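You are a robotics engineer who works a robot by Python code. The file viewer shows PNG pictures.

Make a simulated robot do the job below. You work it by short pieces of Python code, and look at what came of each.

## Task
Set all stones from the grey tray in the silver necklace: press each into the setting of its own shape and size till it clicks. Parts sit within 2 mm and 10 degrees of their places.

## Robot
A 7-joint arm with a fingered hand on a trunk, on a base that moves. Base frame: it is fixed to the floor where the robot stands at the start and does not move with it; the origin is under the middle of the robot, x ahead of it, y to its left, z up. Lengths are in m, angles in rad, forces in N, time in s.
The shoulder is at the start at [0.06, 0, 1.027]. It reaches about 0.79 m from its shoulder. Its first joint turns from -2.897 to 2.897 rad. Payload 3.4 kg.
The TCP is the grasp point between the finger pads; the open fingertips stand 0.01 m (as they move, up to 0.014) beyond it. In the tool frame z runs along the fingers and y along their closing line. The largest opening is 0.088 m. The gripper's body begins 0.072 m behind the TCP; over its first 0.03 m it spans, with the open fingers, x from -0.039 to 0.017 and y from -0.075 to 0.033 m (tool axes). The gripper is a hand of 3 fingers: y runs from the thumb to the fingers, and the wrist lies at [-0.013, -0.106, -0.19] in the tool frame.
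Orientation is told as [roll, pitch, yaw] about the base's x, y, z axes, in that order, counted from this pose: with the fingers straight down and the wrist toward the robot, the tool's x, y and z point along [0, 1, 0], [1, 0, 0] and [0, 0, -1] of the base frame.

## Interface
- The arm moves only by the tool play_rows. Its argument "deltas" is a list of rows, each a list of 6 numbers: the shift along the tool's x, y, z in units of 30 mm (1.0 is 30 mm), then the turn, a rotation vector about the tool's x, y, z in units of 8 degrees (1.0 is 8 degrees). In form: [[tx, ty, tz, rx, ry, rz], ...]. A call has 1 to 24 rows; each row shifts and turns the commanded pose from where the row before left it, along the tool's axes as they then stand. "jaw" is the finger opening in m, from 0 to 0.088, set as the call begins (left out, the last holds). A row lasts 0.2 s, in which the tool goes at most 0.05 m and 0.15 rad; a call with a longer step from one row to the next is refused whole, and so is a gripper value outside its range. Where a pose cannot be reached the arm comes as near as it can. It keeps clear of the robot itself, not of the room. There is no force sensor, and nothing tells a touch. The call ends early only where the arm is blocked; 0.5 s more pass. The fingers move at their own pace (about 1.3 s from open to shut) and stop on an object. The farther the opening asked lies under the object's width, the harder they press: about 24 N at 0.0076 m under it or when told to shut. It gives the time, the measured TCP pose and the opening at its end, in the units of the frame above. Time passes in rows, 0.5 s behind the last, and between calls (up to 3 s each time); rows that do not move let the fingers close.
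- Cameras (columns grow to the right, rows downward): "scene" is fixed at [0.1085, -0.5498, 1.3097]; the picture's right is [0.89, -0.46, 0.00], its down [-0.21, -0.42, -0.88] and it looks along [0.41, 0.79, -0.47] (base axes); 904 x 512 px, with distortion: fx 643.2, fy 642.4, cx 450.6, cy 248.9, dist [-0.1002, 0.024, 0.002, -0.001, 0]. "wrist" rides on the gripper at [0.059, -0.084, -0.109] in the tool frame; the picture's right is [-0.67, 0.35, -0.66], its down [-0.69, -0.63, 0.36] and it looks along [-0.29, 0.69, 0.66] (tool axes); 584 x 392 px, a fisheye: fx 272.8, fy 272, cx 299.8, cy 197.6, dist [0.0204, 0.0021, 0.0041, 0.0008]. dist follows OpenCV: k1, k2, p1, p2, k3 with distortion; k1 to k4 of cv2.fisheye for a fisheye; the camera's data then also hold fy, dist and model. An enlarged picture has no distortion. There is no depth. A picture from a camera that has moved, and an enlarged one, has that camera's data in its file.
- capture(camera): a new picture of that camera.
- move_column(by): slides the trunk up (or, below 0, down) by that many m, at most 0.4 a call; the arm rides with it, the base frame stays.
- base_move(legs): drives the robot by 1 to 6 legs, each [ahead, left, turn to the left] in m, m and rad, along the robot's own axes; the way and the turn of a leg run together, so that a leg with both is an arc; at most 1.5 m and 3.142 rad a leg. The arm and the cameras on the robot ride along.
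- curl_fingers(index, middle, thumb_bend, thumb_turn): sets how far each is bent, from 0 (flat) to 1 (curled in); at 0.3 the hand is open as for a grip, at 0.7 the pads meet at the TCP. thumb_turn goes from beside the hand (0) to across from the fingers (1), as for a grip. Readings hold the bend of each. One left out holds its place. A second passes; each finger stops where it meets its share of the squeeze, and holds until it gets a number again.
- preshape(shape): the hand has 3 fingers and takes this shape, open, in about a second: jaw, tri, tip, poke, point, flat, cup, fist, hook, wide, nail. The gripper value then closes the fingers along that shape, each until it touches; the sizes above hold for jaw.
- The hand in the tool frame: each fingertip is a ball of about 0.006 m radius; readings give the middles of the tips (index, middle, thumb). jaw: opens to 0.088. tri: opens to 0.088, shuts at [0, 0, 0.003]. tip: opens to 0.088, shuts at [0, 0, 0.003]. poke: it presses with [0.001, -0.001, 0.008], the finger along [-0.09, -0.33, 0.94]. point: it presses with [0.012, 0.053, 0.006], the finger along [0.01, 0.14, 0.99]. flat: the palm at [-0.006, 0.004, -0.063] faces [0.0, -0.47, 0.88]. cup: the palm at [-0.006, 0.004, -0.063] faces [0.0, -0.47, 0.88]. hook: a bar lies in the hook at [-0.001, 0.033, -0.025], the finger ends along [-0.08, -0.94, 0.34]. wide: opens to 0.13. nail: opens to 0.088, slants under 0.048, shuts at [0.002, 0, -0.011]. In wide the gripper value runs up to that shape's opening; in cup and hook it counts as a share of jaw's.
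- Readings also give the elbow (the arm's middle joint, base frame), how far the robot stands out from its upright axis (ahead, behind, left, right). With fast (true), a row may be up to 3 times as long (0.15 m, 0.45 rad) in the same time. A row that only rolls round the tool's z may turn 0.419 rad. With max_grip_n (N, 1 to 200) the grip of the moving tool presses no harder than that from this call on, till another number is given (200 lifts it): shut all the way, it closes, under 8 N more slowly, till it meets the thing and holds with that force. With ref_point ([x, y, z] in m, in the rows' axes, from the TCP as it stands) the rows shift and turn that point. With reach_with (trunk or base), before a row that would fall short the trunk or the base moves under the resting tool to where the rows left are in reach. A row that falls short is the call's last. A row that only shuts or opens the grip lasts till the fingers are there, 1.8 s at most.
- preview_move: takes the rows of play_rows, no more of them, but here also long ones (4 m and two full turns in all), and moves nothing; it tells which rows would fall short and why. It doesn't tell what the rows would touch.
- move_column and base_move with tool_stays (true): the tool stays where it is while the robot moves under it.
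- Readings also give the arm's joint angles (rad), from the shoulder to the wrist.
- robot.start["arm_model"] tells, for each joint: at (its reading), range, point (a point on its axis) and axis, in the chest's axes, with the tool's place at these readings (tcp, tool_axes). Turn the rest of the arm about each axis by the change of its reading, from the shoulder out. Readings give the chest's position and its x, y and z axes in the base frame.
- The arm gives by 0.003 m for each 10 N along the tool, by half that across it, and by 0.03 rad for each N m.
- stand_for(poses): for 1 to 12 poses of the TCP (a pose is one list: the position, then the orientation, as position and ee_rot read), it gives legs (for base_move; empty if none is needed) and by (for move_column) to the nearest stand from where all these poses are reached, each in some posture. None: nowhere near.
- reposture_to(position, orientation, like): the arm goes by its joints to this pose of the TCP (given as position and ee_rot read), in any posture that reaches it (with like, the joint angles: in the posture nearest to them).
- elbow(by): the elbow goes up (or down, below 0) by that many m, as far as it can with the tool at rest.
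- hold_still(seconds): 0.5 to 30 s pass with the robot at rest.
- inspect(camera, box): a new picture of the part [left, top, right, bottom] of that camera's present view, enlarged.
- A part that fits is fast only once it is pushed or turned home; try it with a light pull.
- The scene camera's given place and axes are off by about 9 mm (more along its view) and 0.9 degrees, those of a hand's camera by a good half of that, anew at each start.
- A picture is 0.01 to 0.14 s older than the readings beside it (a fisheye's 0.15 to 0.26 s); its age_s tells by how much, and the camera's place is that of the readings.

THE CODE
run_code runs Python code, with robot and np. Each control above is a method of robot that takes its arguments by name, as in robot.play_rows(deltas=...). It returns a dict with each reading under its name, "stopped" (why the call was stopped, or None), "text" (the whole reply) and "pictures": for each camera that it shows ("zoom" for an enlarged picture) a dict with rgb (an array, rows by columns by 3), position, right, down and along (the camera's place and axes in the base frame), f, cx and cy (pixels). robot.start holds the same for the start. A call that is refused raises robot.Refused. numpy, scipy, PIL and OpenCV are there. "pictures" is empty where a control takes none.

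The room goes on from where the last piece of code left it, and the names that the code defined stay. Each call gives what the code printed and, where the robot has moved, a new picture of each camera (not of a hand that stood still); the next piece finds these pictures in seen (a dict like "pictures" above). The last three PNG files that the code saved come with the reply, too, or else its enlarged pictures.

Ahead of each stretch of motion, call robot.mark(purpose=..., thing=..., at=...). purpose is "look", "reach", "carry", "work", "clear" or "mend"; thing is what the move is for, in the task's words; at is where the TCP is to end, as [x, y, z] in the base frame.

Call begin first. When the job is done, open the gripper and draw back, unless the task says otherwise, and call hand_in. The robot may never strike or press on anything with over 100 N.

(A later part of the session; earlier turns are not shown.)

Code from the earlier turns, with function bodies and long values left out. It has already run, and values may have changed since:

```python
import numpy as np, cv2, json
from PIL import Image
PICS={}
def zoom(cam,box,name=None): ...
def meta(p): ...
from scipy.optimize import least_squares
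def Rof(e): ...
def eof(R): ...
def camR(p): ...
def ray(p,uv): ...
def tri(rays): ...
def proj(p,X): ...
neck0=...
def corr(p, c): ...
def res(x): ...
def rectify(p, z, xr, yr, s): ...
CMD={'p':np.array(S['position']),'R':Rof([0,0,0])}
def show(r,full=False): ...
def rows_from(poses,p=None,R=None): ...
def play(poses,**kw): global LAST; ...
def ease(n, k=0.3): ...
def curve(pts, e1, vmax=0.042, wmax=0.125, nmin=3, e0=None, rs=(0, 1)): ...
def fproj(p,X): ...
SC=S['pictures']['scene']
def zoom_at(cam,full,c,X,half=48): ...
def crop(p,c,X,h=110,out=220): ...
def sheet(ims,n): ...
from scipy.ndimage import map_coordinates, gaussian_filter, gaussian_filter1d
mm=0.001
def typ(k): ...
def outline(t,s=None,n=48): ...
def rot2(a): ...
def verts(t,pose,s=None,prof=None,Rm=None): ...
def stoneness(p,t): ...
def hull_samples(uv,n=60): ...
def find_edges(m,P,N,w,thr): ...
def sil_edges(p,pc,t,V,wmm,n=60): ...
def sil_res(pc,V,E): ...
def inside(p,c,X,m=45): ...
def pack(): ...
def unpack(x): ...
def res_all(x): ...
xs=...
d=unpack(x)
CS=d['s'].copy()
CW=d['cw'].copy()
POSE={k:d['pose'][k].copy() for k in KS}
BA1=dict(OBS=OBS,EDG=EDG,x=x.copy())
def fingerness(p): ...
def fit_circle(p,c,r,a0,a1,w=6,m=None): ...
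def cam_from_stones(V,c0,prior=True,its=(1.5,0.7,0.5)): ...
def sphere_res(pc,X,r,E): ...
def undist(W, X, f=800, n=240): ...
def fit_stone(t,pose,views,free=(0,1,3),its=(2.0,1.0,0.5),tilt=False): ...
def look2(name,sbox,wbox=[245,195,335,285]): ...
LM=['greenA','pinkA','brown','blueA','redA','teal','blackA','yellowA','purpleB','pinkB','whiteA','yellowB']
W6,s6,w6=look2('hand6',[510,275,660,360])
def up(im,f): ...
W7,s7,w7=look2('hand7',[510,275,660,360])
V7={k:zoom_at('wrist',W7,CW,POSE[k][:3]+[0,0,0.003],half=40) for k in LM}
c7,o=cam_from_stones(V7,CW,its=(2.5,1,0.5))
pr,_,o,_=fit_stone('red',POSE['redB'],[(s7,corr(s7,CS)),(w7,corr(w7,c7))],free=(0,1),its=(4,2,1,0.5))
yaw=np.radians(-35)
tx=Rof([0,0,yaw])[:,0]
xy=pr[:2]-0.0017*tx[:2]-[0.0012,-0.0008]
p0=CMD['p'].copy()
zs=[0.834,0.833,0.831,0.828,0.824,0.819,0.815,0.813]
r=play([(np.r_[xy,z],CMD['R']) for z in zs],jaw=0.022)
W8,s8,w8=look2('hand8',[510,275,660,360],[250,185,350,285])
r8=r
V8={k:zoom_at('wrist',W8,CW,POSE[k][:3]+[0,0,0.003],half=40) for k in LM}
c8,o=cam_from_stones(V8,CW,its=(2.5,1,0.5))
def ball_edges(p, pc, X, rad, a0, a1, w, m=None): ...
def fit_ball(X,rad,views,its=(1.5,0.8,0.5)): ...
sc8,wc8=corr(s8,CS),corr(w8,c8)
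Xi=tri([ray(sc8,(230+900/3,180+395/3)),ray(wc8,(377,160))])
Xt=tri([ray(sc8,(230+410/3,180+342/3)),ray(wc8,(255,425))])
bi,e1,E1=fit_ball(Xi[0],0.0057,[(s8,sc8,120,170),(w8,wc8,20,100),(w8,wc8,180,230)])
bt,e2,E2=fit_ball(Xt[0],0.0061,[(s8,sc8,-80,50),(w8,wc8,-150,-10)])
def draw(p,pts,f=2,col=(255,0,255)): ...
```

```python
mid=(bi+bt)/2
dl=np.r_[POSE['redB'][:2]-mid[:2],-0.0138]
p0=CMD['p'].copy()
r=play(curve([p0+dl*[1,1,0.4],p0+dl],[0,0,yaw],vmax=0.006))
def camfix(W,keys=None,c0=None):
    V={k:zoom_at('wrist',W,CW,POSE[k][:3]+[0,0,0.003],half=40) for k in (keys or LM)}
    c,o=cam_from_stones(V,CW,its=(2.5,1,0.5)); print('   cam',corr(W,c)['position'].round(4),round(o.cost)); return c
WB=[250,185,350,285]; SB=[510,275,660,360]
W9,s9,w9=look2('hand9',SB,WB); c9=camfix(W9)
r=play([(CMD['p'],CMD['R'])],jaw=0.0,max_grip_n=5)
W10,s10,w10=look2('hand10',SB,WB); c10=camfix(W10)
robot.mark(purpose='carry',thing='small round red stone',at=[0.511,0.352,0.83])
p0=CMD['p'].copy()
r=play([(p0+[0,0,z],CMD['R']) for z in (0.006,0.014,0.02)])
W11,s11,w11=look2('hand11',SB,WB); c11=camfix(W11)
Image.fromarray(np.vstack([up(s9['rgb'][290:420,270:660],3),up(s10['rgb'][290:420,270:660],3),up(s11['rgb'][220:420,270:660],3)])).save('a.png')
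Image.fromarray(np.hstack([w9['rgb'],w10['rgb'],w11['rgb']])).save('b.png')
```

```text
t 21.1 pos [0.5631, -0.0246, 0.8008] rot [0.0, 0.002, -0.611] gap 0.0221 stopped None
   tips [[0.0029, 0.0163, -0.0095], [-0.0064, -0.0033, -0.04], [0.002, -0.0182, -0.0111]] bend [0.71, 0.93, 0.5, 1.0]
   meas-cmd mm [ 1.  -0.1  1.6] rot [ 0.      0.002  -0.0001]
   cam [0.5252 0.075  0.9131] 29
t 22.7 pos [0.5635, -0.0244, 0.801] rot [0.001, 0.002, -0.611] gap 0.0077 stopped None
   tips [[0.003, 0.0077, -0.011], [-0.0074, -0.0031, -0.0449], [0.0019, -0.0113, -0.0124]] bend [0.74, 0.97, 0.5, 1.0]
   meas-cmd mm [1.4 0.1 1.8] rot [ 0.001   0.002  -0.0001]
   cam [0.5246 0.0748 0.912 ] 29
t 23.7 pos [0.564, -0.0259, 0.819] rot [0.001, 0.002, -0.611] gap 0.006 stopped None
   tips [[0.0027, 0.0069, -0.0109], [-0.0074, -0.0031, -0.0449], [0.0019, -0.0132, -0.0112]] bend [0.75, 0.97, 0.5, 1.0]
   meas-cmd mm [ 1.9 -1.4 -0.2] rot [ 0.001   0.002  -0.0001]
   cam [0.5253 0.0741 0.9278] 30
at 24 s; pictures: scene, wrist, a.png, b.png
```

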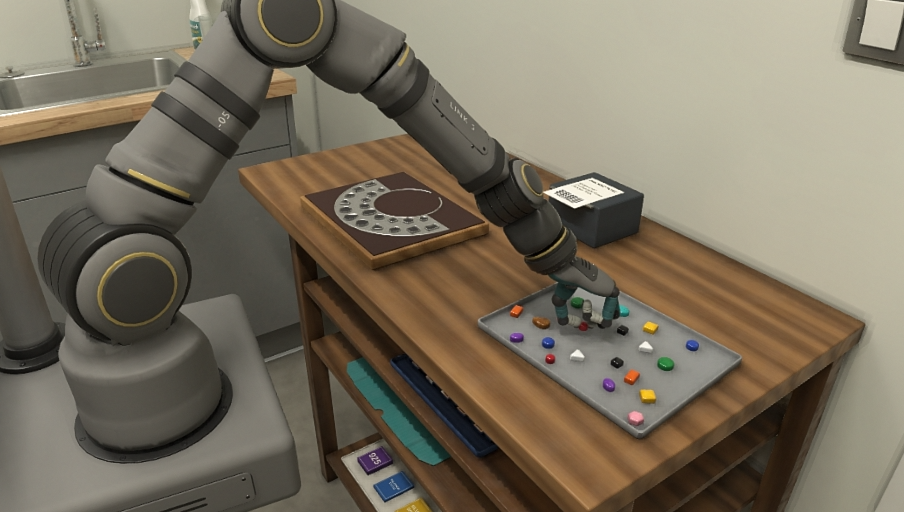

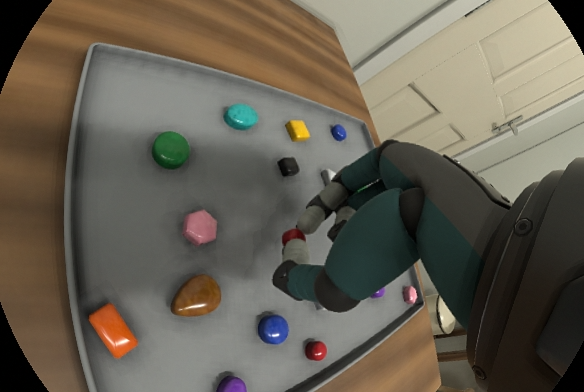

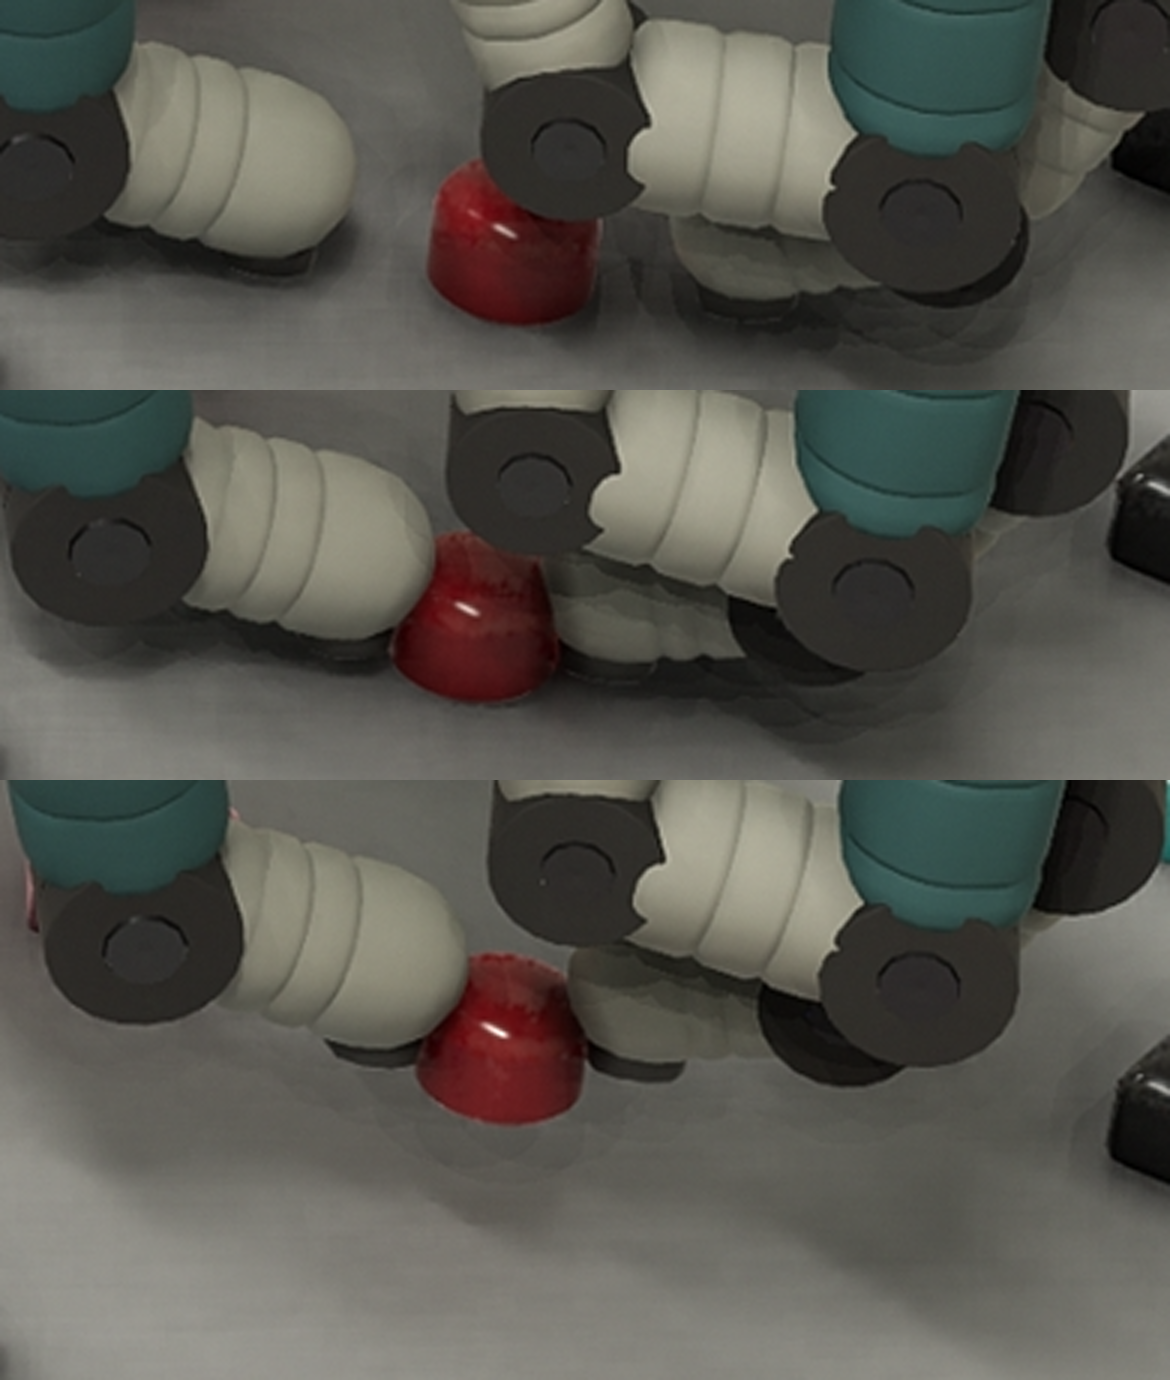

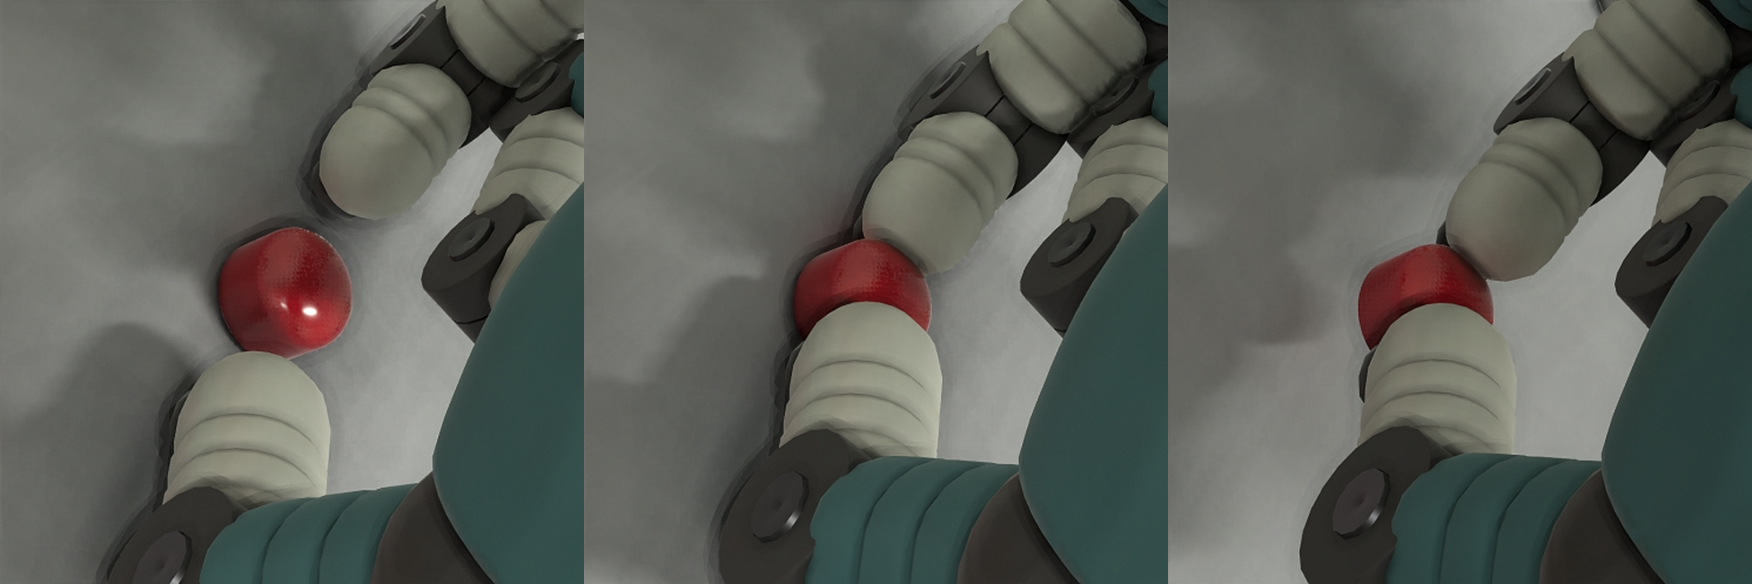

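```python
W12,s12,w12=look2('hand12',SB,WB); c12=camfix(W12)
def held(t,s,w,c,guess):
    pr,tl,o,ED=fit_stone(t,guess,[(s,corr(s,CS)),(w,corr(w,c))],free=(0,1,2,3),its=(2,1,0.5,0.4),tilt=True)
    return pr,tl,o,ED
for s,w,c,W,z in ((s9,w9,c9,W9,0),(s10,w10,c10,W10,0),(s11,w11,c11,W11,0.015),(s12,w12,c12,W12,0.015)):
    pr,tl,o,ED=held('red',s,w,c,POSE['redB']+[0,0,z,0]); q=corr(W,c)
    print(pr.round(4),tl.round(3),round(o.cost,1),'in tool axes from cam',((pr[:3]-q['position'])@CMD['R']*1000).round(1))
Image.fromarray(np.hstack([w11['rgb'],draw(w12,[ED[1][0]],1)])).save('b.png')
Image.fromarray(draw(s12,[ED[0][0]],4)[880:1500,1200:2500]).save('a.png')
```

```text
cam [0.5253 0.0741 0.9278] 29
[ 0.565  -0.0229  0.8033  0.    ] [ 0.003 -0.004] 1.6 in tool axes from cam [-57.4  88.8 109.9]
[ 0.5628 -0.0206  0.8036  0.    ] [-0.017 -0.029] 3.8 in tool axes from cam [-56.3  86.  108.4]
[ 0.5634 -0.0209  0.8195  0.    ] [ 0.033 -0.028] 1.7 in tool axes from cam [-56.   85.7 108.3]
[ 0.5634 -0.021   0.8195  0.    ] [ 0.028 -0.033] 1.7 in tool axes from cam [-56.   85.7 108.3]
at 24 s; pictures: b.png, a.png
```

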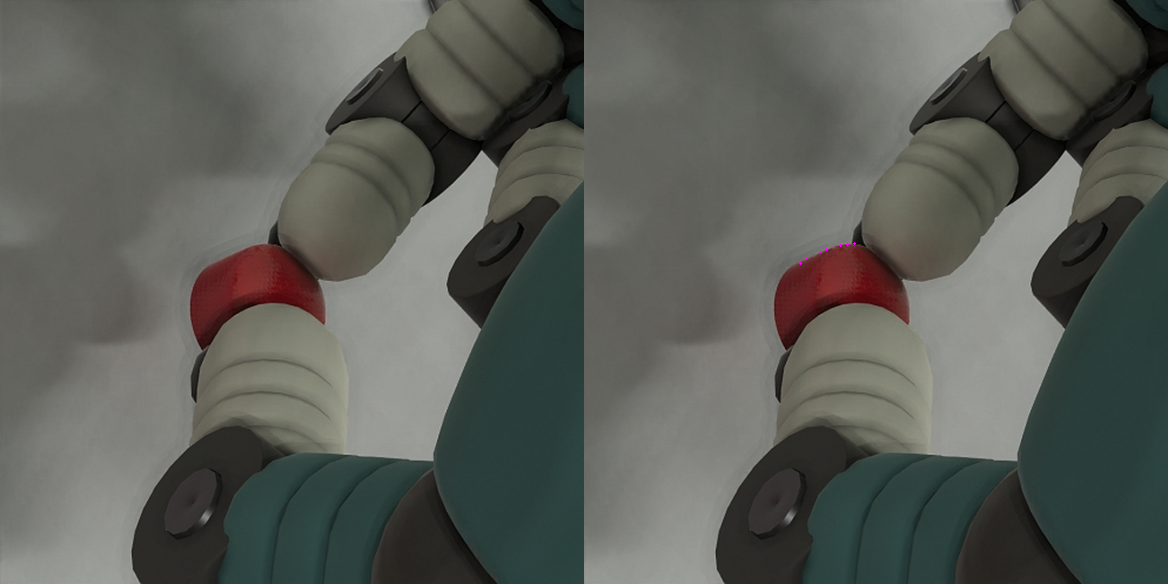

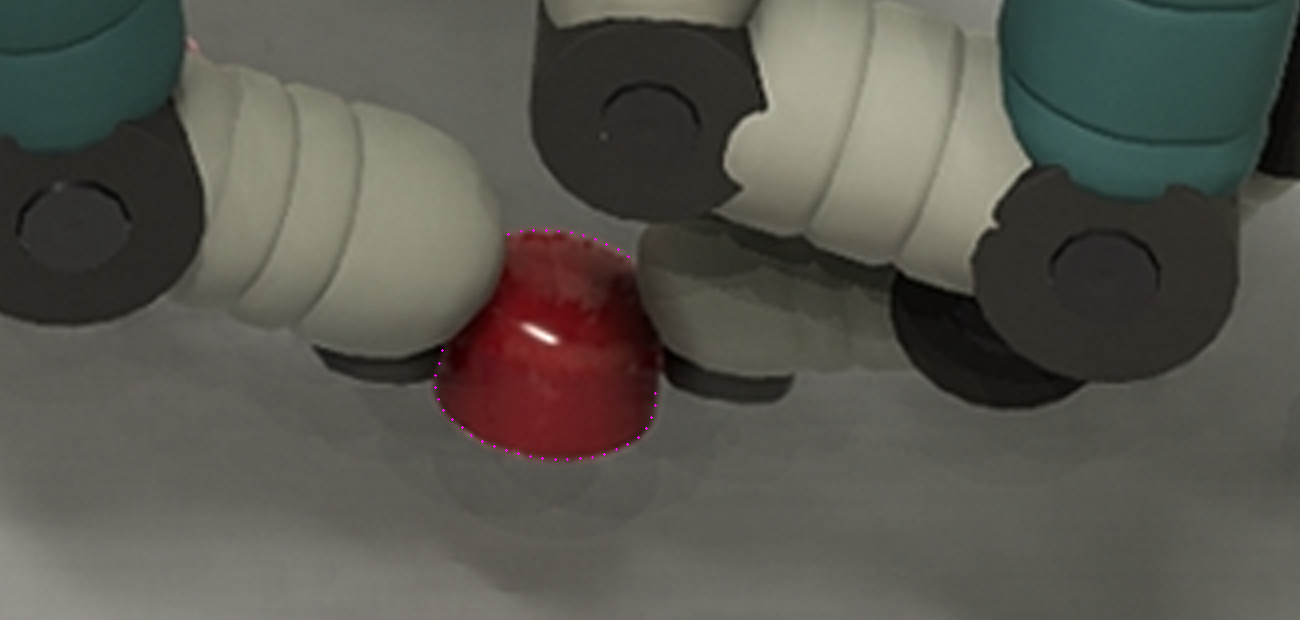

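```python
HELD0=((pr[:3]-q['position'])@CMD['R'])
a=corr(PICS['s_neck0'],CS); b=corr(PICS['w_neck0'],d['w0'])
for k,u,v in neck0:
    X,e=tri([ray(a,u),ray(b,v)]); print(k,X.round(4),np.round(e,4))
print('stone - CMD',(pr[:3]-CMD['p']).round(4))
PICS['s_neckA']=zoom('scene',[325,172,455,245])
Image.fromarray(rectify(corr(PICS['s_neckA'],CS),0.829,(0.37,0.54),(0.28,0.56),0.0002)).save('a.png')
```

```text
rect [0.5067 0.3175 0.827 ] [0.0002 0.0002]
sq [0.4755 0.3212 0.828 ] [0.0002 0.0002]
oval [0.4479 0.3356 0.8274] [0.0003 0.0003]
small [0.5097 0.3561 0.8252] [0.0001 0.0001]
hex [0.4815 0.3571 0.8276] [0.0001 0.0001]
ssq [0.4578 0.3705 0.8284] [0.0009 0.0009]
stone - CMD [0.0013 0.0035 0.0003]
at 24 s; pictures: a.png
```

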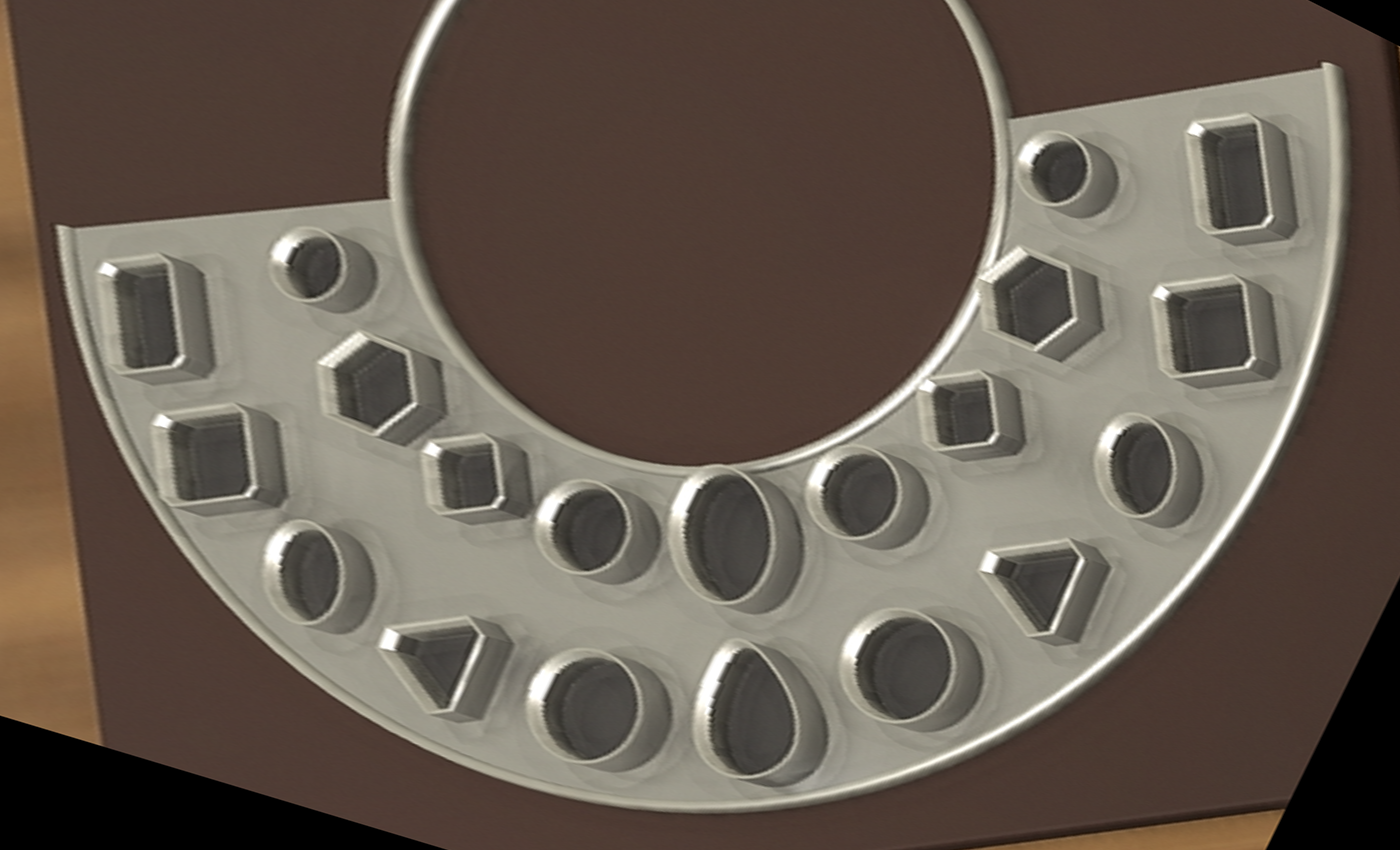

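```python
def hit(p,uv,z):
    o,dv=ray(p,uv); return o+dv*(z-o[2])/dv[2]
def hit_full(uv,z):
    u=cv2.undistortPoints(np.array([[uv]],float),np.array([[SC['f'],0,SC['cx']],[0,SC['fy'],SC['cy']],[0,0,1]]),SC['dist'])[0,0]
    q=corr(SC,CS); dv=camR(q)@np.r_[u,1]; return q['position']+dv*(z-q['position'][2])/dv[2]
print('box',[hit_full(u,0.80).round(3) for u in [(548,222),(597,247),(640,231)]],'label',hit_full((543,192),0.85).round(3))
tgt=np.array([0.5077,0.3516,0.8395])-[0.0013,0.0035,0.0003]
p0=CMD['p'].copy()
ps=curve([p0+[0,0.01,0.06],tgt+[0,-0.02,0.06],tgt],[0,0,yaw],vmax=0.045)
pv=robot.preview_move(deltas=rows_from(ps)); print(len(ps),pv['text'])
if 'every row' in pv['text']:
    robot.mark(purpose='carry',thing='small round red stone',at=(tgt-[0,0,0.012]).tolist())
    r=play(ps); show(r,True); r13=r
    SBN=[355,170,505,255]
    W13,s13,w13=look2('hand13',SBN,WB)
    Image.fromarray(s13['rgb']).save('a.png'); Image.fromarray(np.hstack([w12['rgb'],w13['rgb']])).save('b.png')
```

```text
box [array([0.723, 0.292, 0.8  ]), array([0.743, 0.177, 0.8  ]), array([0.848, 0.191, 0.8  ])] label [0.722 0.313 0.85 ]
13 every row is in reach
fingertips at the last pose, as now bent (base frame): [[0.515, 0.345, 0.851], [0.501, 0.343, 0.885], [0.499, 0.355, 0.851]]
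t 27.5 pos [0.5078, 0.3471, 0.8409] rot [0.0, 0.001, -0.611] gap 0.0 stopped None
   tips [[0.003, 0.0023, -0.0099], [-0.0069, -0.0019, -0.0479], [0.0018, -0.0058, -0.0105]] bend [0.76, 0.99, 0.55, 1.0]
   meas-cmd mm [ 1.4 -1.   1.7] rot [ 0.      0.001  -0.0001]
t 27.5 pos [0.5078, 0.3471, 0.8409] rot [0.0, 0.001, -0.611] gap 0.0 stopped None
   tips [[0.003, 0.0023, -0.0099], [-0.0069, -0.0019, -0.0479], [0.0018, -0.0058, -0.0105]] bend [0.76, 0.99, 0.55, 1.0]
   q [-0.895, 1.004, -0.103, 1.031, -0.625, 1.11, 1.738] elbow [0.2093, 0.184, 1.1392] trunk [-0.5, 0.09] chest [0.0001, 0.0015, 1.026]
at 28 s; pictures: scene, wrist, a.png, b.png
```

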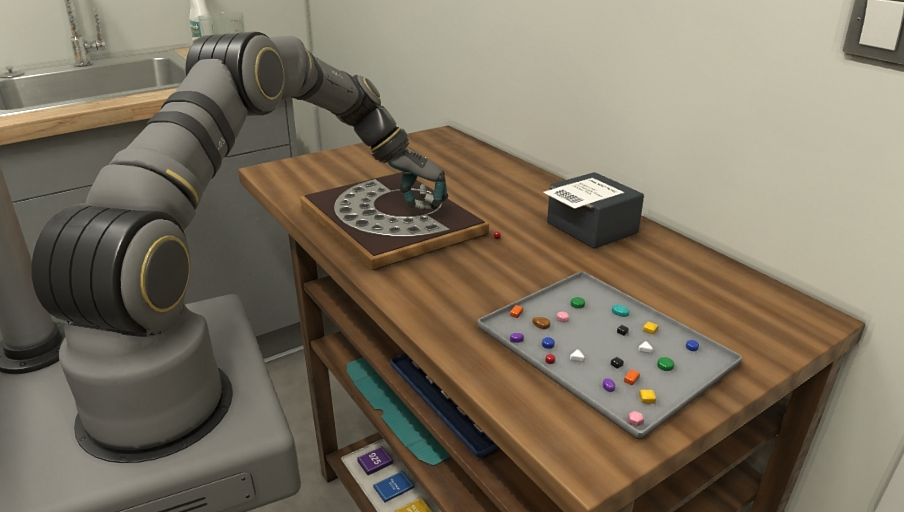

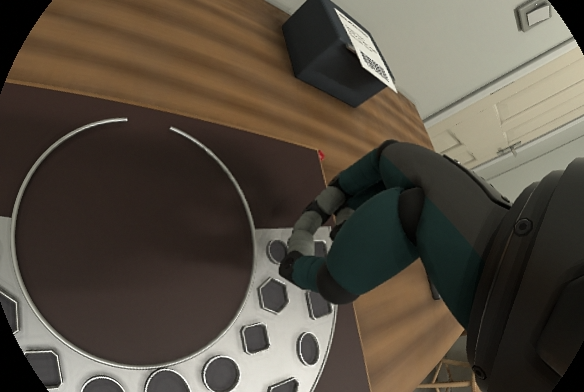

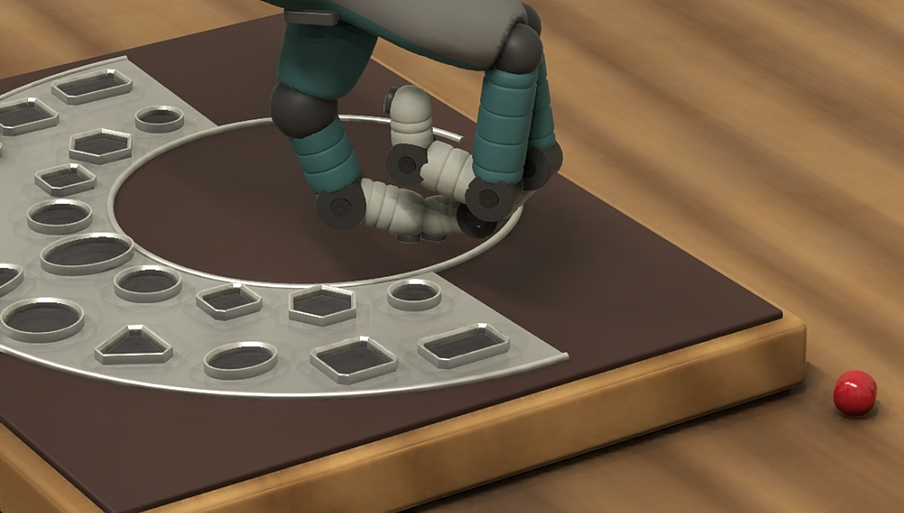

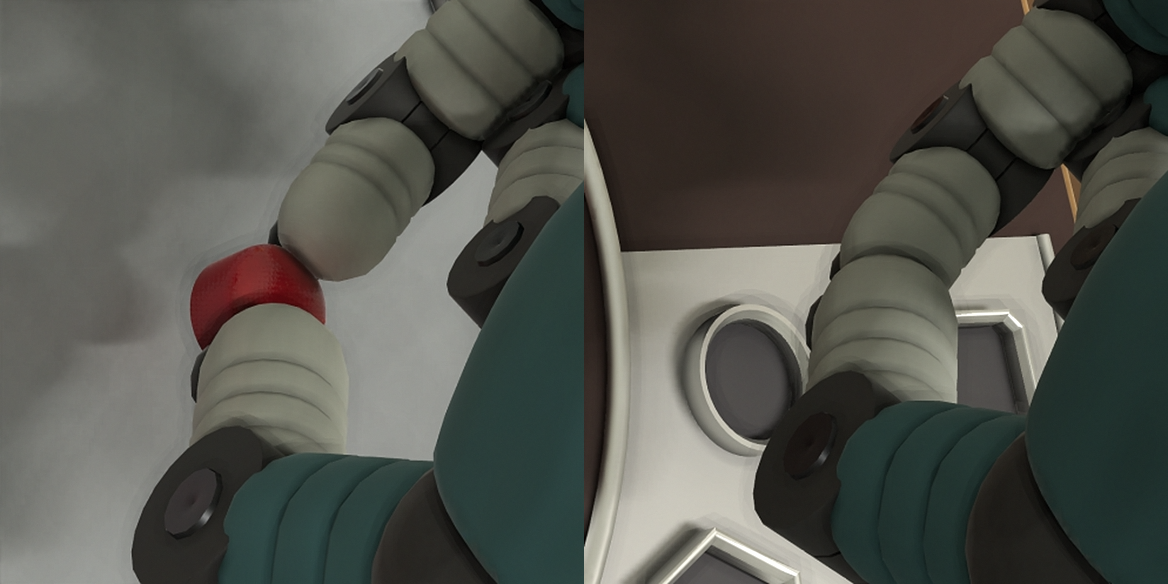

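```python
p=zoom('scene',[430,195,580,280],'s_drop')
W13b=robot.capture(camera='wrist')['pictures']['wrist']
q=zoom('wrist',[280,115,360,195],'w_drop')
Image.fromarray(up(p['rgb'][160:320,300:520],5)).save('a.png'); Image.fromarray(q['rgb']).save('b.png')
print(hit(corr(s13,CS),(855,393),0.806),hit_full((497,235),0.806))
```

```text
[0.60924733 0.27751318 0.806     ] [0.60932843 0.27794722 0.806     ]
at 28 s; pictures: a.png, b.png
```

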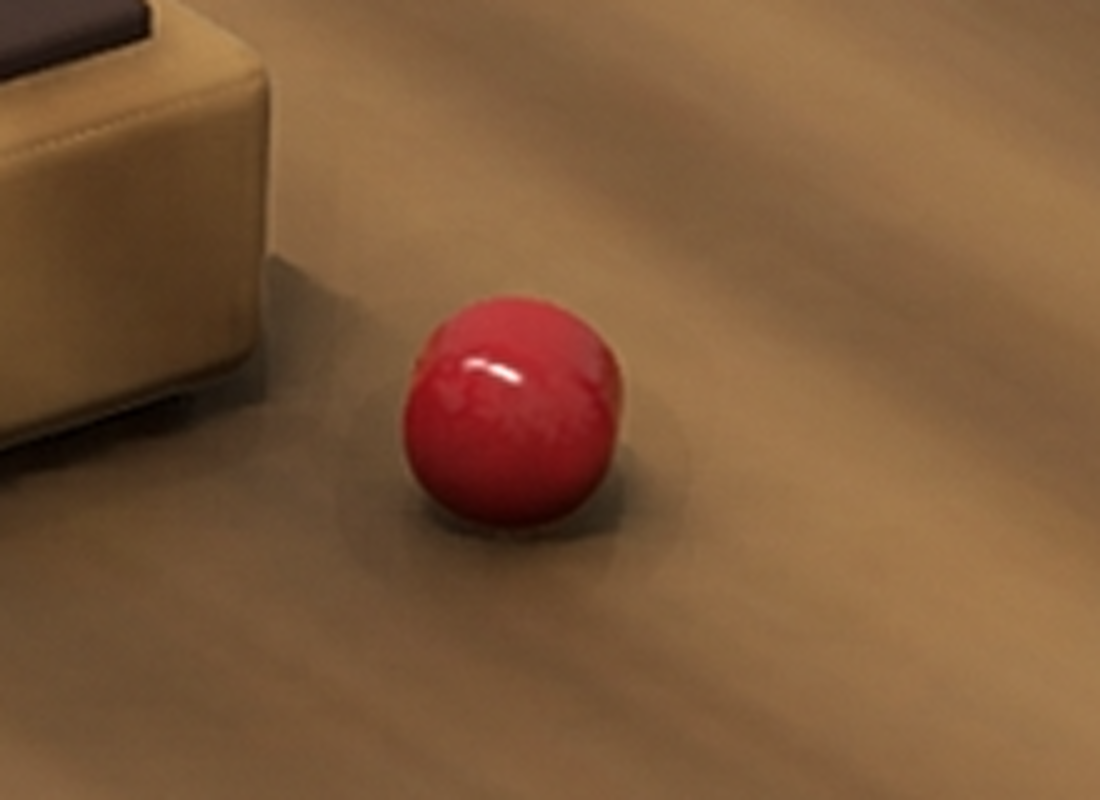

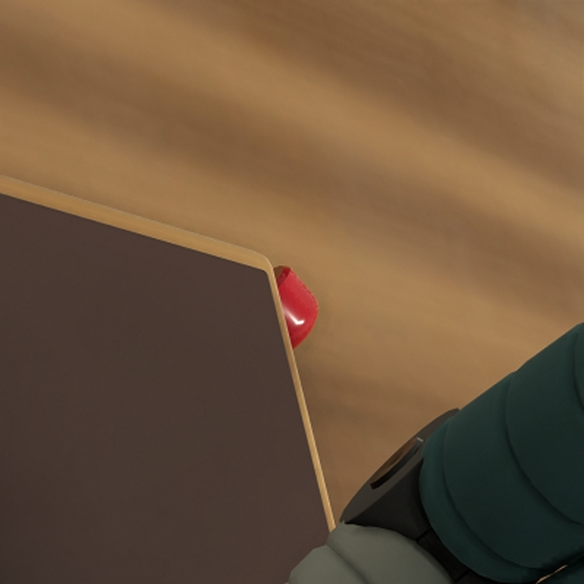

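```python
sA=corr(PICS['s_neckA'],CS)
pix={'orangeR':(1232,173),'yellowR':(1205,327),'purpleR':(1138,465),'whiteR':(1037,575),'greenR':(897,665),'brown':(748,712),'greenL':(584,705),'whiteL':(440,655),'purpleL':(305,572),'yellowL':(205,453),'orangeL':(142,313),
'redR':(1056,168),'pinkR':(1027,298),'blackR':(960,408),'blueR':(855,493),'teal':(722,535),'blueL':(584,525),'blackL':(463,472),'pinkL':(367,381),'redL':(310,264)}
def styp(k): return k[:-1] if k[-1] in 'LR' else k
SET={}
for k,(u,v) in pix.items():
    X=np.array([0.54-v*0.0002,0.56-u*0.0002,0.829]); o=sA['position']; X=o+(X-o)*(0.8275-o[2])/(0.829-o[2])
    SET[k]=np.r_[X,np.radians(7.3)]
SET['whiteR'][3]+=np.pi; SET['whiteL'][3]+=np.pi
N13={}
for k in SET:
    uv=fproj(corr(W13,CW),SET[k][:3])[0]
    if 8<uv[0]<576 and uv[1]<392: N13[k]=zoom_at('wrist',W13,CW,SET[k][:3],half=40); print(k,uv.round())
Image.fromarray(sheet([crop(N13[k],CW,SET[k][:3],190,380) for k in N13],4)).save('a.png')
```

```text
orangeR [318. 251.]
yellowR [317. 298.]
purpleR [306. 345.]
whiteR [281. 388.]
redR [275. 245.]
pinkR [270. 290.]
blackR [251. 332.]
blueR [216. 369.]
blueL [ 94. 390.]
blackL [ 33. 359.]
at 28 s; pictures: a.png
```

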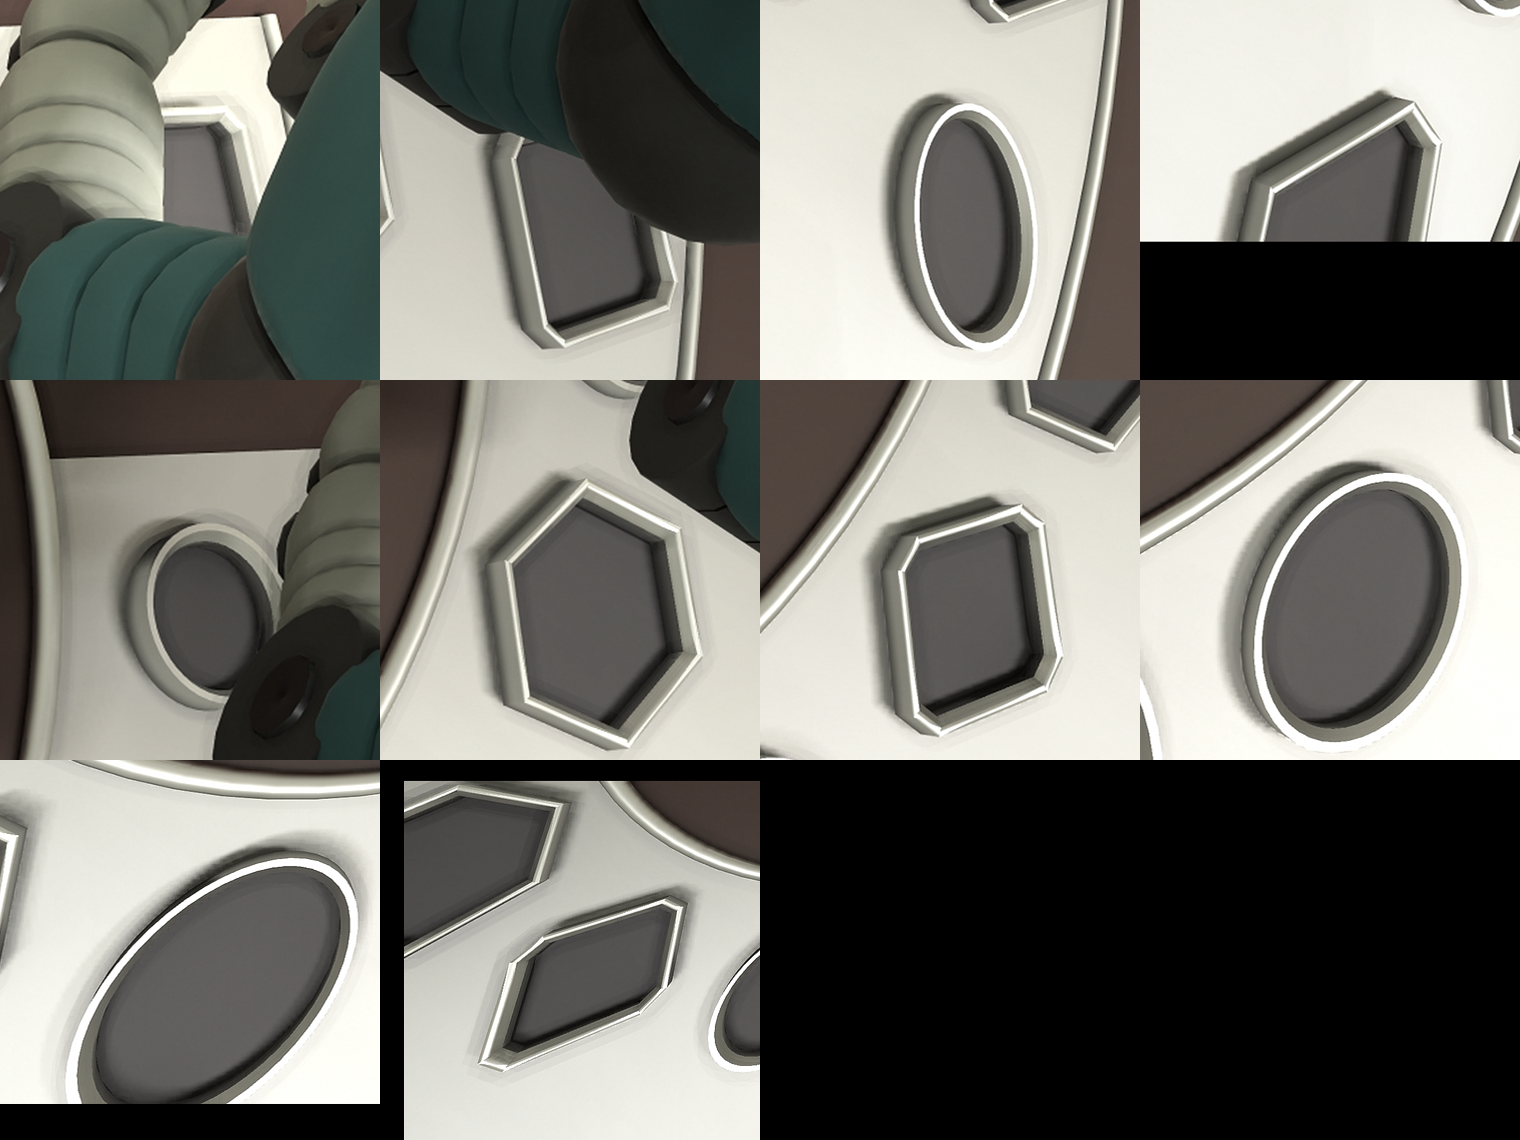

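```python
sN=zoom('scene',[322,168,472,253],'s_neckB')
Image.fromarray(sheet([crop(sN,CS,SET[k][:3],55,500) for k in ('greenR','blueR','yellowR','pinkR','whiteR','brown')],3)).save('a.png')
Image.fromarray(sheet([crop(N13[k],CW,SET[k][:3]+[-0.001,-0.0015,0],165,760) for k in ('blueR','blackR')],2)).save('b.png')
```

```text
at 28 s; pictures: a.png, b.png
```

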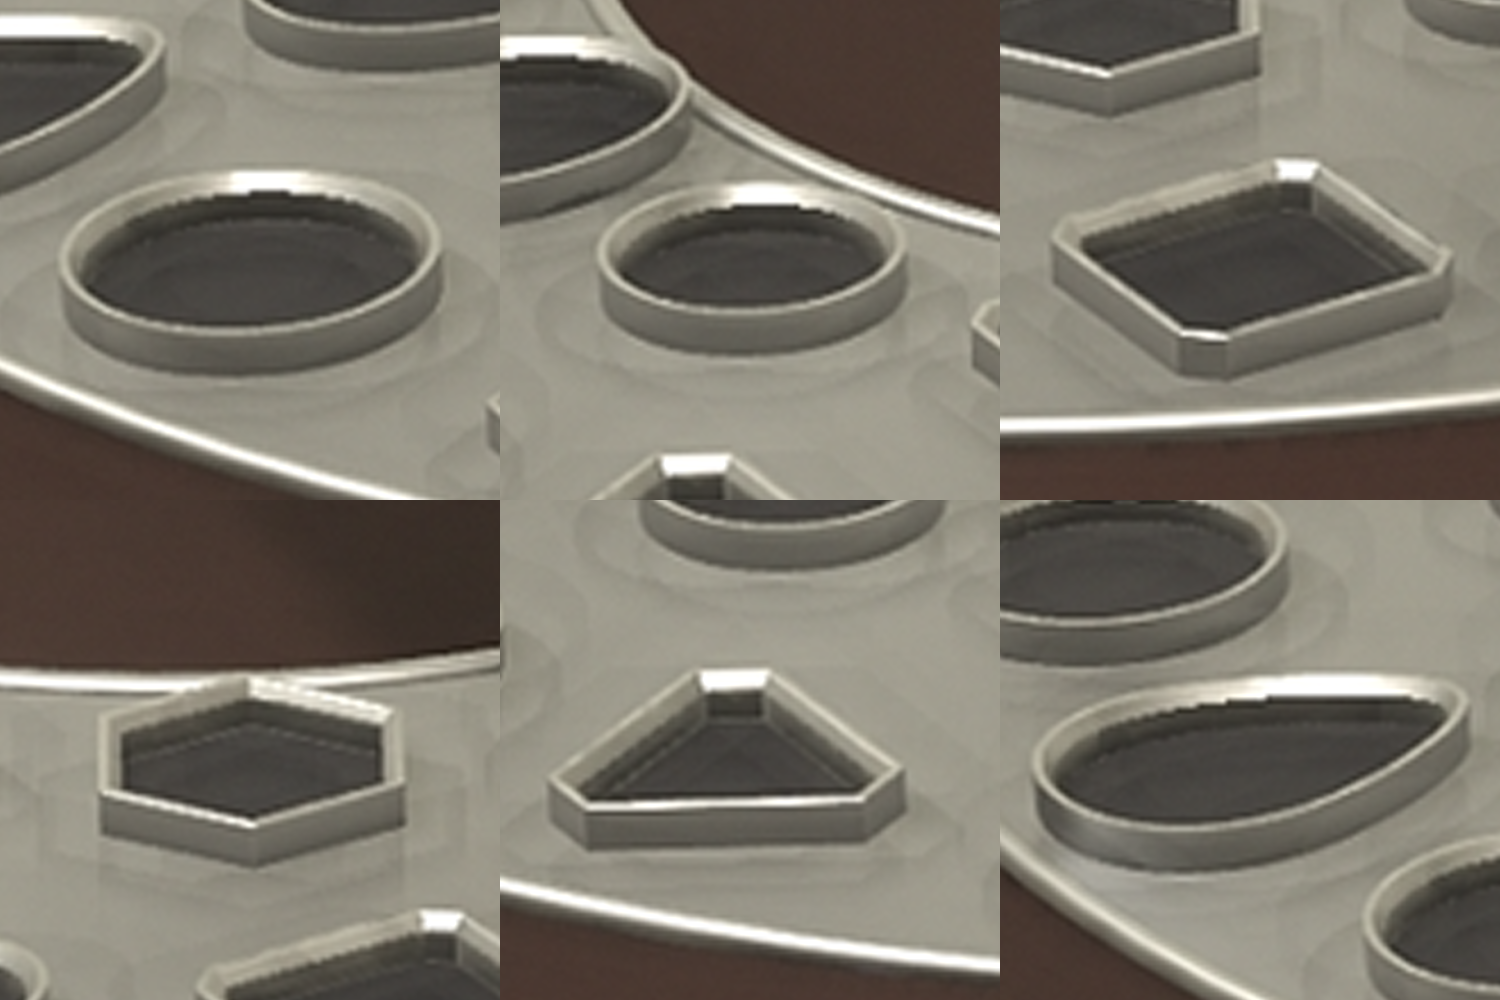

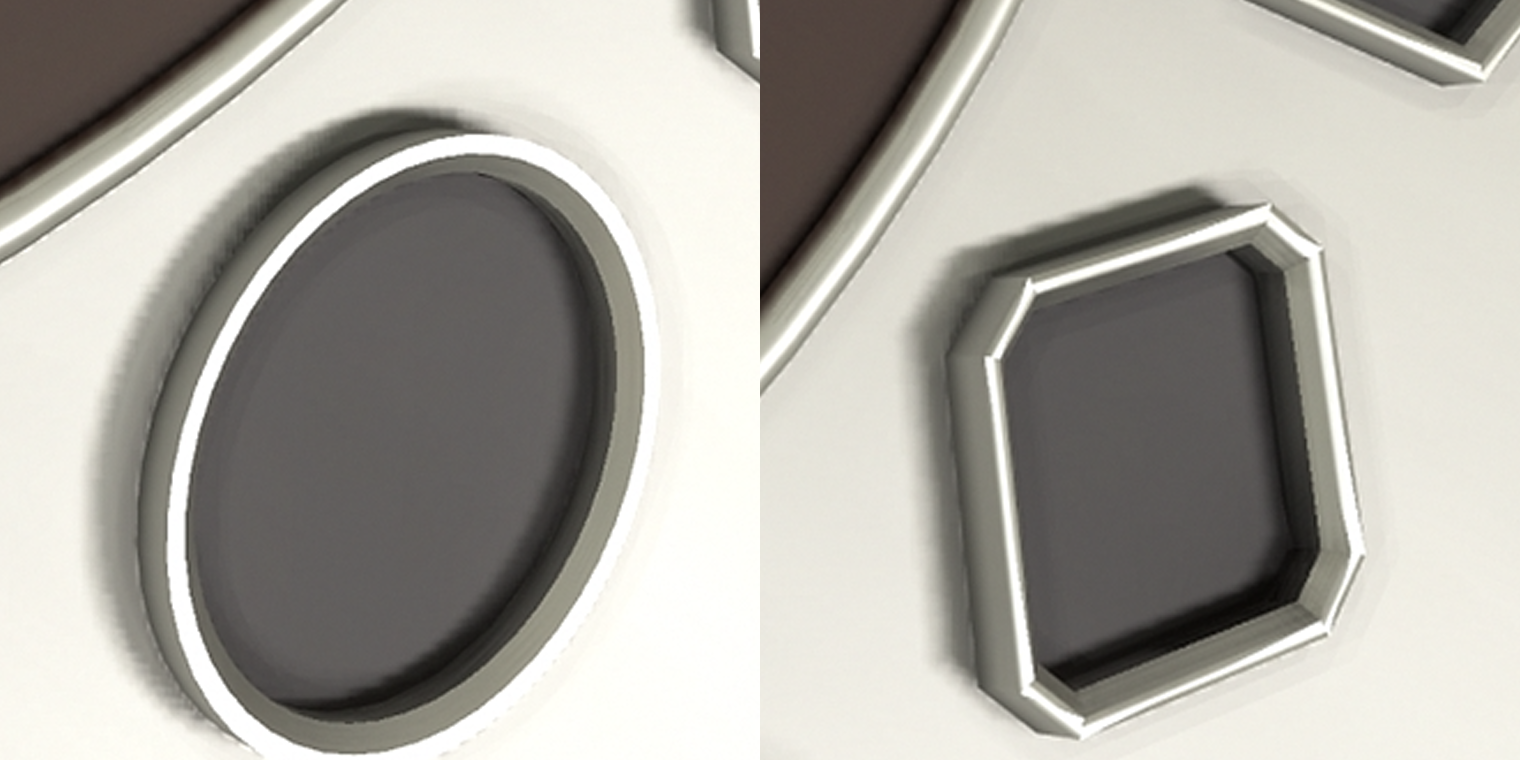

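```python
def offset_poly(O,o):
    d=np.roll(O,-1,0)-O; N=np.c_[d[:,1],-d[:,0]]; N/=np.linalg.norm(N,axis=1)[:,None]; Np=np.roll(N,1,0)
    return O+o*(N+Np)/(1+(N*Np).sum(1))[:,None]
SP=[1.2,0.4,1.0]  # mouth offset, wall offset, chamfer depth (mm)
def set_rings(t,pose,sp=None):
    oa,ob,h=SP if sp is None else sp; O=outline(t); out=[]
    for o,dz in ((oa,0),(ob,-h)):
        P=offset_poly(O,o*mm)@rot2(pose[3]).T; out.append(np.c_[P,np.full(len(P),dz*mm)]+pose[:3])
    return out
def poly_sd(uv,E):
    d=np.roll(uv,-1,0)-uv; N=np.c_[d[:,1],-d[:,0]]; N/=np.linalg.norm(N,axis=1)[:,None]
    if ((uv-uv.mean(0))*N).sum()<0: N=-N
    D=E@N.T-(uv*N).sum(1); return D.max(1),N[D.argmax(1)]
def set_res(pc,rings,E):
    return np.maximum(poly_sd(proj(pc,rings[0]),E)[0],poly_sd(proj(pc,rings[1]),E)[0])
def set_edges(p,pc,rings,w,n=60):
    A,B=proj(pc,rings[0]),proj(pc,rings[1]); P,N=hull_samples(B,n); sd_,NA=poly_sd(A,P); i=sd_>0
    P[i]-=NA[i]*sd_[i,None]; N[i]=NA[i]
    if '_L' not in p: p['_L']=gaussian_filter(p['rgb'].astype(np.float32).mean(2),0.6)
    c=(A.mean(0)+B.mean(0))/2; Q=np.vstack([c+(P-c)*f for f in (0.2,0.4)]); H,Wd=p['_L'].shape
    okq=(Q[:,0]>0)&(Q[:,0]<Wd-1)&(Q[:,1]>0)&(Q[:,1]<H-1)
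    s=p['f']/((rings[0].mean(0)-pc['position'])@np.array(pc['along']))*mm
    if okq.sum()<10: return np.zeros((0,2)),s
    fl=np.median(map_coordinates(p['_L'],[Q[okq,1],Q[okq,0]],order=1))
    m=-np.clip(p['_L']/fl,1.05,1.5)*100
    E,ok=find_edges(m,P,N,max(2.5,w*s),5)
    rgb=p['rgb'].astype(np.float32); I=E-N*3
    col=np.array([map_coordinates(rgb[...,j],[I[:,1],I[:,0]],order=1,mode='nearest') for j in range(3)]).T
    ok&=(col[:,1]-col[:,0]<8)&(col.max(1)-col.min(1)<22)
    return E[ok],s
def rob(e): return np.sign(e)*np.sqrt(np.log1p(e*e/2)*2)*0.4
KN=list(SET); ZN=0.8275
NOBS=[(k,'s',PICS['s_neck0']) for k in KN]+[(k,'s',sN) for k in KN if k not in('redR',)]+[(k,'w',N13[k]) for k in N13 if k not in('orangeR',)]
cov1=np.linalg.pinv(least_squares.__globals__['np'].eye(1))
def unpackN(x):
    d={'s':x[:6],'w':x[6:12],'zn':x[12],'th':x[13],'sp':x[14:17]}
    d['pose']={k:np.r_[x[17+2*j:19+2*j],x[12],x[13]+(np.pi if k.startswith('white') else 0)] for j,k in enumerate(KN)}; return d
# information on the scene camera from the tray fit
OBS,EDG=BA1['OBS'],BA1['EDG']
o1=least_squares(res_all,BA1['x'],x_scale=xs,max_nfev=1); C1=np.linalg.pinv(o1.jac.T@o1.jac); LS=np.linalg.cholesky(np.linalg.inv(C1[:6,:6])).T
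def resN(x):
    d=unpackN(x); r=[]; RG={k:set_rings(styp(k),d['pose'][k],d['sp']) for k in KN}
    for (k,v,p),(E,s) in zip(NOBS,NED):
        if len(E)>3: r.append(rob(set_res(corr(p,d[v]),RG[k],E)/np.hypot(0.6,0.05*s))*(0.7 if v=='s' else 1))
    r+=[LS@(d['s']-CS),(d['w']-CW)[:3]/0.004,(d['w']-CW)[3:]/0.0015,(d['sp']-[1.2,0.4,1.0])/0.5]
    ax=np.array([np.cos(d['th']),np.sin(d['th'])]); ay=np.array([-ax[1],ax[0]]); c0=d['pose']['teal'][:2]
    for k in KN:
        if k[-1]=='R':
            a,b=d['pose'][k][:2]-c0,d['pose'][k[:-1]+'L'][:2]-c0; r.append([(a-b)@ax/0.0002,(a+b)@ay/0.0002])
    r.append([(d['pose']['brown'][:2]-c0)@ay/0.0002])
    return np.concatenate(r)
xn=np.r_[CS,CW,ZN,np.radians(7.3),SP,np.concatenate([SET[k][:2] for k in KN])]
# coarse shift of the wrist view
best=None
for dx in np.arange(-4,4.1,1):
  for dy in np.arange(-4,4.1,1):
    c=CW+np.r_[0,0,0,dx*mm,dy*mm,0]; n=0
    for k in ('pinkR','blackR','blueR','purpleR'):
        RG=set_rings(styp(k),SET[k]); E,s=set_edges(N13[k],corr(N13[k],c),RG,0.8,24); n+=len(E)
    if best is None or n>best[0]: best=(n,c)
xn[6:12]=best[1]; print(best)
for w in (1.2,0.7,0.5,0.4):
    dn=unpackN(xn); NED=[set_edges(p,corr(p,dn[v]),set_rings(styp(k),dn['pose'][k],dn['sp']),w) for k,v,p in NOBS]
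    o=least_squares(resN,xn,x_scale=np.r_[np.full(13,0.001),0.01,.3,.3,.3,np.full(40,0.001)],max_nfev=8); xn=o.x; print(round(o.cost,1),len(o.fun))
dn=unpackN(xn); sd=np.sqrt(np.diag(np.linalg.pinv(o.jac.T@o.jac)))
print((dn['s']-CS).round(4),(dn['w']-CW).round(4),dn['zn'],np.degrees(dn['th']),dn['sp'],sd[:19].round(4))
for k in KN: print(k,dn['pose'][k][:2].round(4))
print(o.fun[-34:].round(1))
def overlay(p,pc,polys,pts=(),f=1):
    im=up(p['rgb'],f).copy() if f>1 else p['rgb'].copy()
    for P in polys: cv2.polylines(im,[np.round((proj(pc,P)*f+(f-1)/2)*8).astype(np.int32)],True,(0,255,255),1,cv2.LINE_AA,3)
    for E in pts:
        for e in E: cv2.circle(im,tuple(int(round(v*f+(f-1)/2)) for v in e),1,(255,0,0),-1)
    return im
Image.fromarray(overlay(sN,corr(sN,dn['s']),[r for k in KN for r in set_rings(styp(k),dn['pose'][k],dn['sp'])],f=2)[100:900,100:1600]).save('a.png')
Image.fromarray(sheet([overlay(p,corr(p,dn['w']),set_rings(styp(k),dn['pose'][k],dn['sp']),[E]) for (k,v,p),(E,s) in zip(NOBS,NED) if v=='w'][1:7],3)).save('b.png')
```

```text
(91, array([-0.00488595, -0.00308782, -0.00274366, -0.00256524, -0.00124583, -0.00568814]))
78.7 2745
74.6 2754
68.2 2729
64.6 2721
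[-0.0003 -0.0018 -0.0012  0.0011 -0.     -0.0011] [ 0.0015  0.0017  0.0012  0.0001 -0.0011 -0.0007] 0.8291492436301263 7.480390457713225 [1.16627027 0.64546808 1.6446739 ] [0.0005 0.0017 0.001  0.0013 0.0005 0.0016 0.0022 0.002  0.0023 0.0014 0.001  0.0008 0.0008 0.0021 0.0583 0.0268 0.0562 0.0009 0.0012]
orangeR [0.5042 0.3143]
yellowR [0.4737 0.3195]
purpleR [0.4457 0.3328]
whiteR [0.4227 0.3532]
greenR [0.4057 0.3803]
brown [0.3972 0.411 ]
greenL [0.3974 0.4429]
whiteL [0.4068 0.4734]
purpleL [0.4239 0.4992]
yellowL [0.4475 0.5193]
orangeL [0.4756 0.5321]
redR [0.5051 0.3492]
pinkR [0.4792 0.3546]
blackR [0.4567 0.3684]
blueR [0.4402 0.3892]
teal [0.4318 0.4156]
blueL [0.4332 0.4433]
blackL [0.4437 0.4676]
pinkL [0.4618 0.4868]
redL [0.4856 0.4985]
[-0.3  0.  -0.3  0.5 -0.1 -0.6  0.4  0.4  0.3  0.1 -0.7 -0.5 -0.1  0.5  1.3 -0.  -0.1  0.1  0.4 -0.3  0.1  0.4 -0.4 -0.   0.  -0.2 -0.3  0.   0.3 -0.   0.1
 -0.3  0.  -0. ]
at 28 s; pictures: a.png, b.png
```

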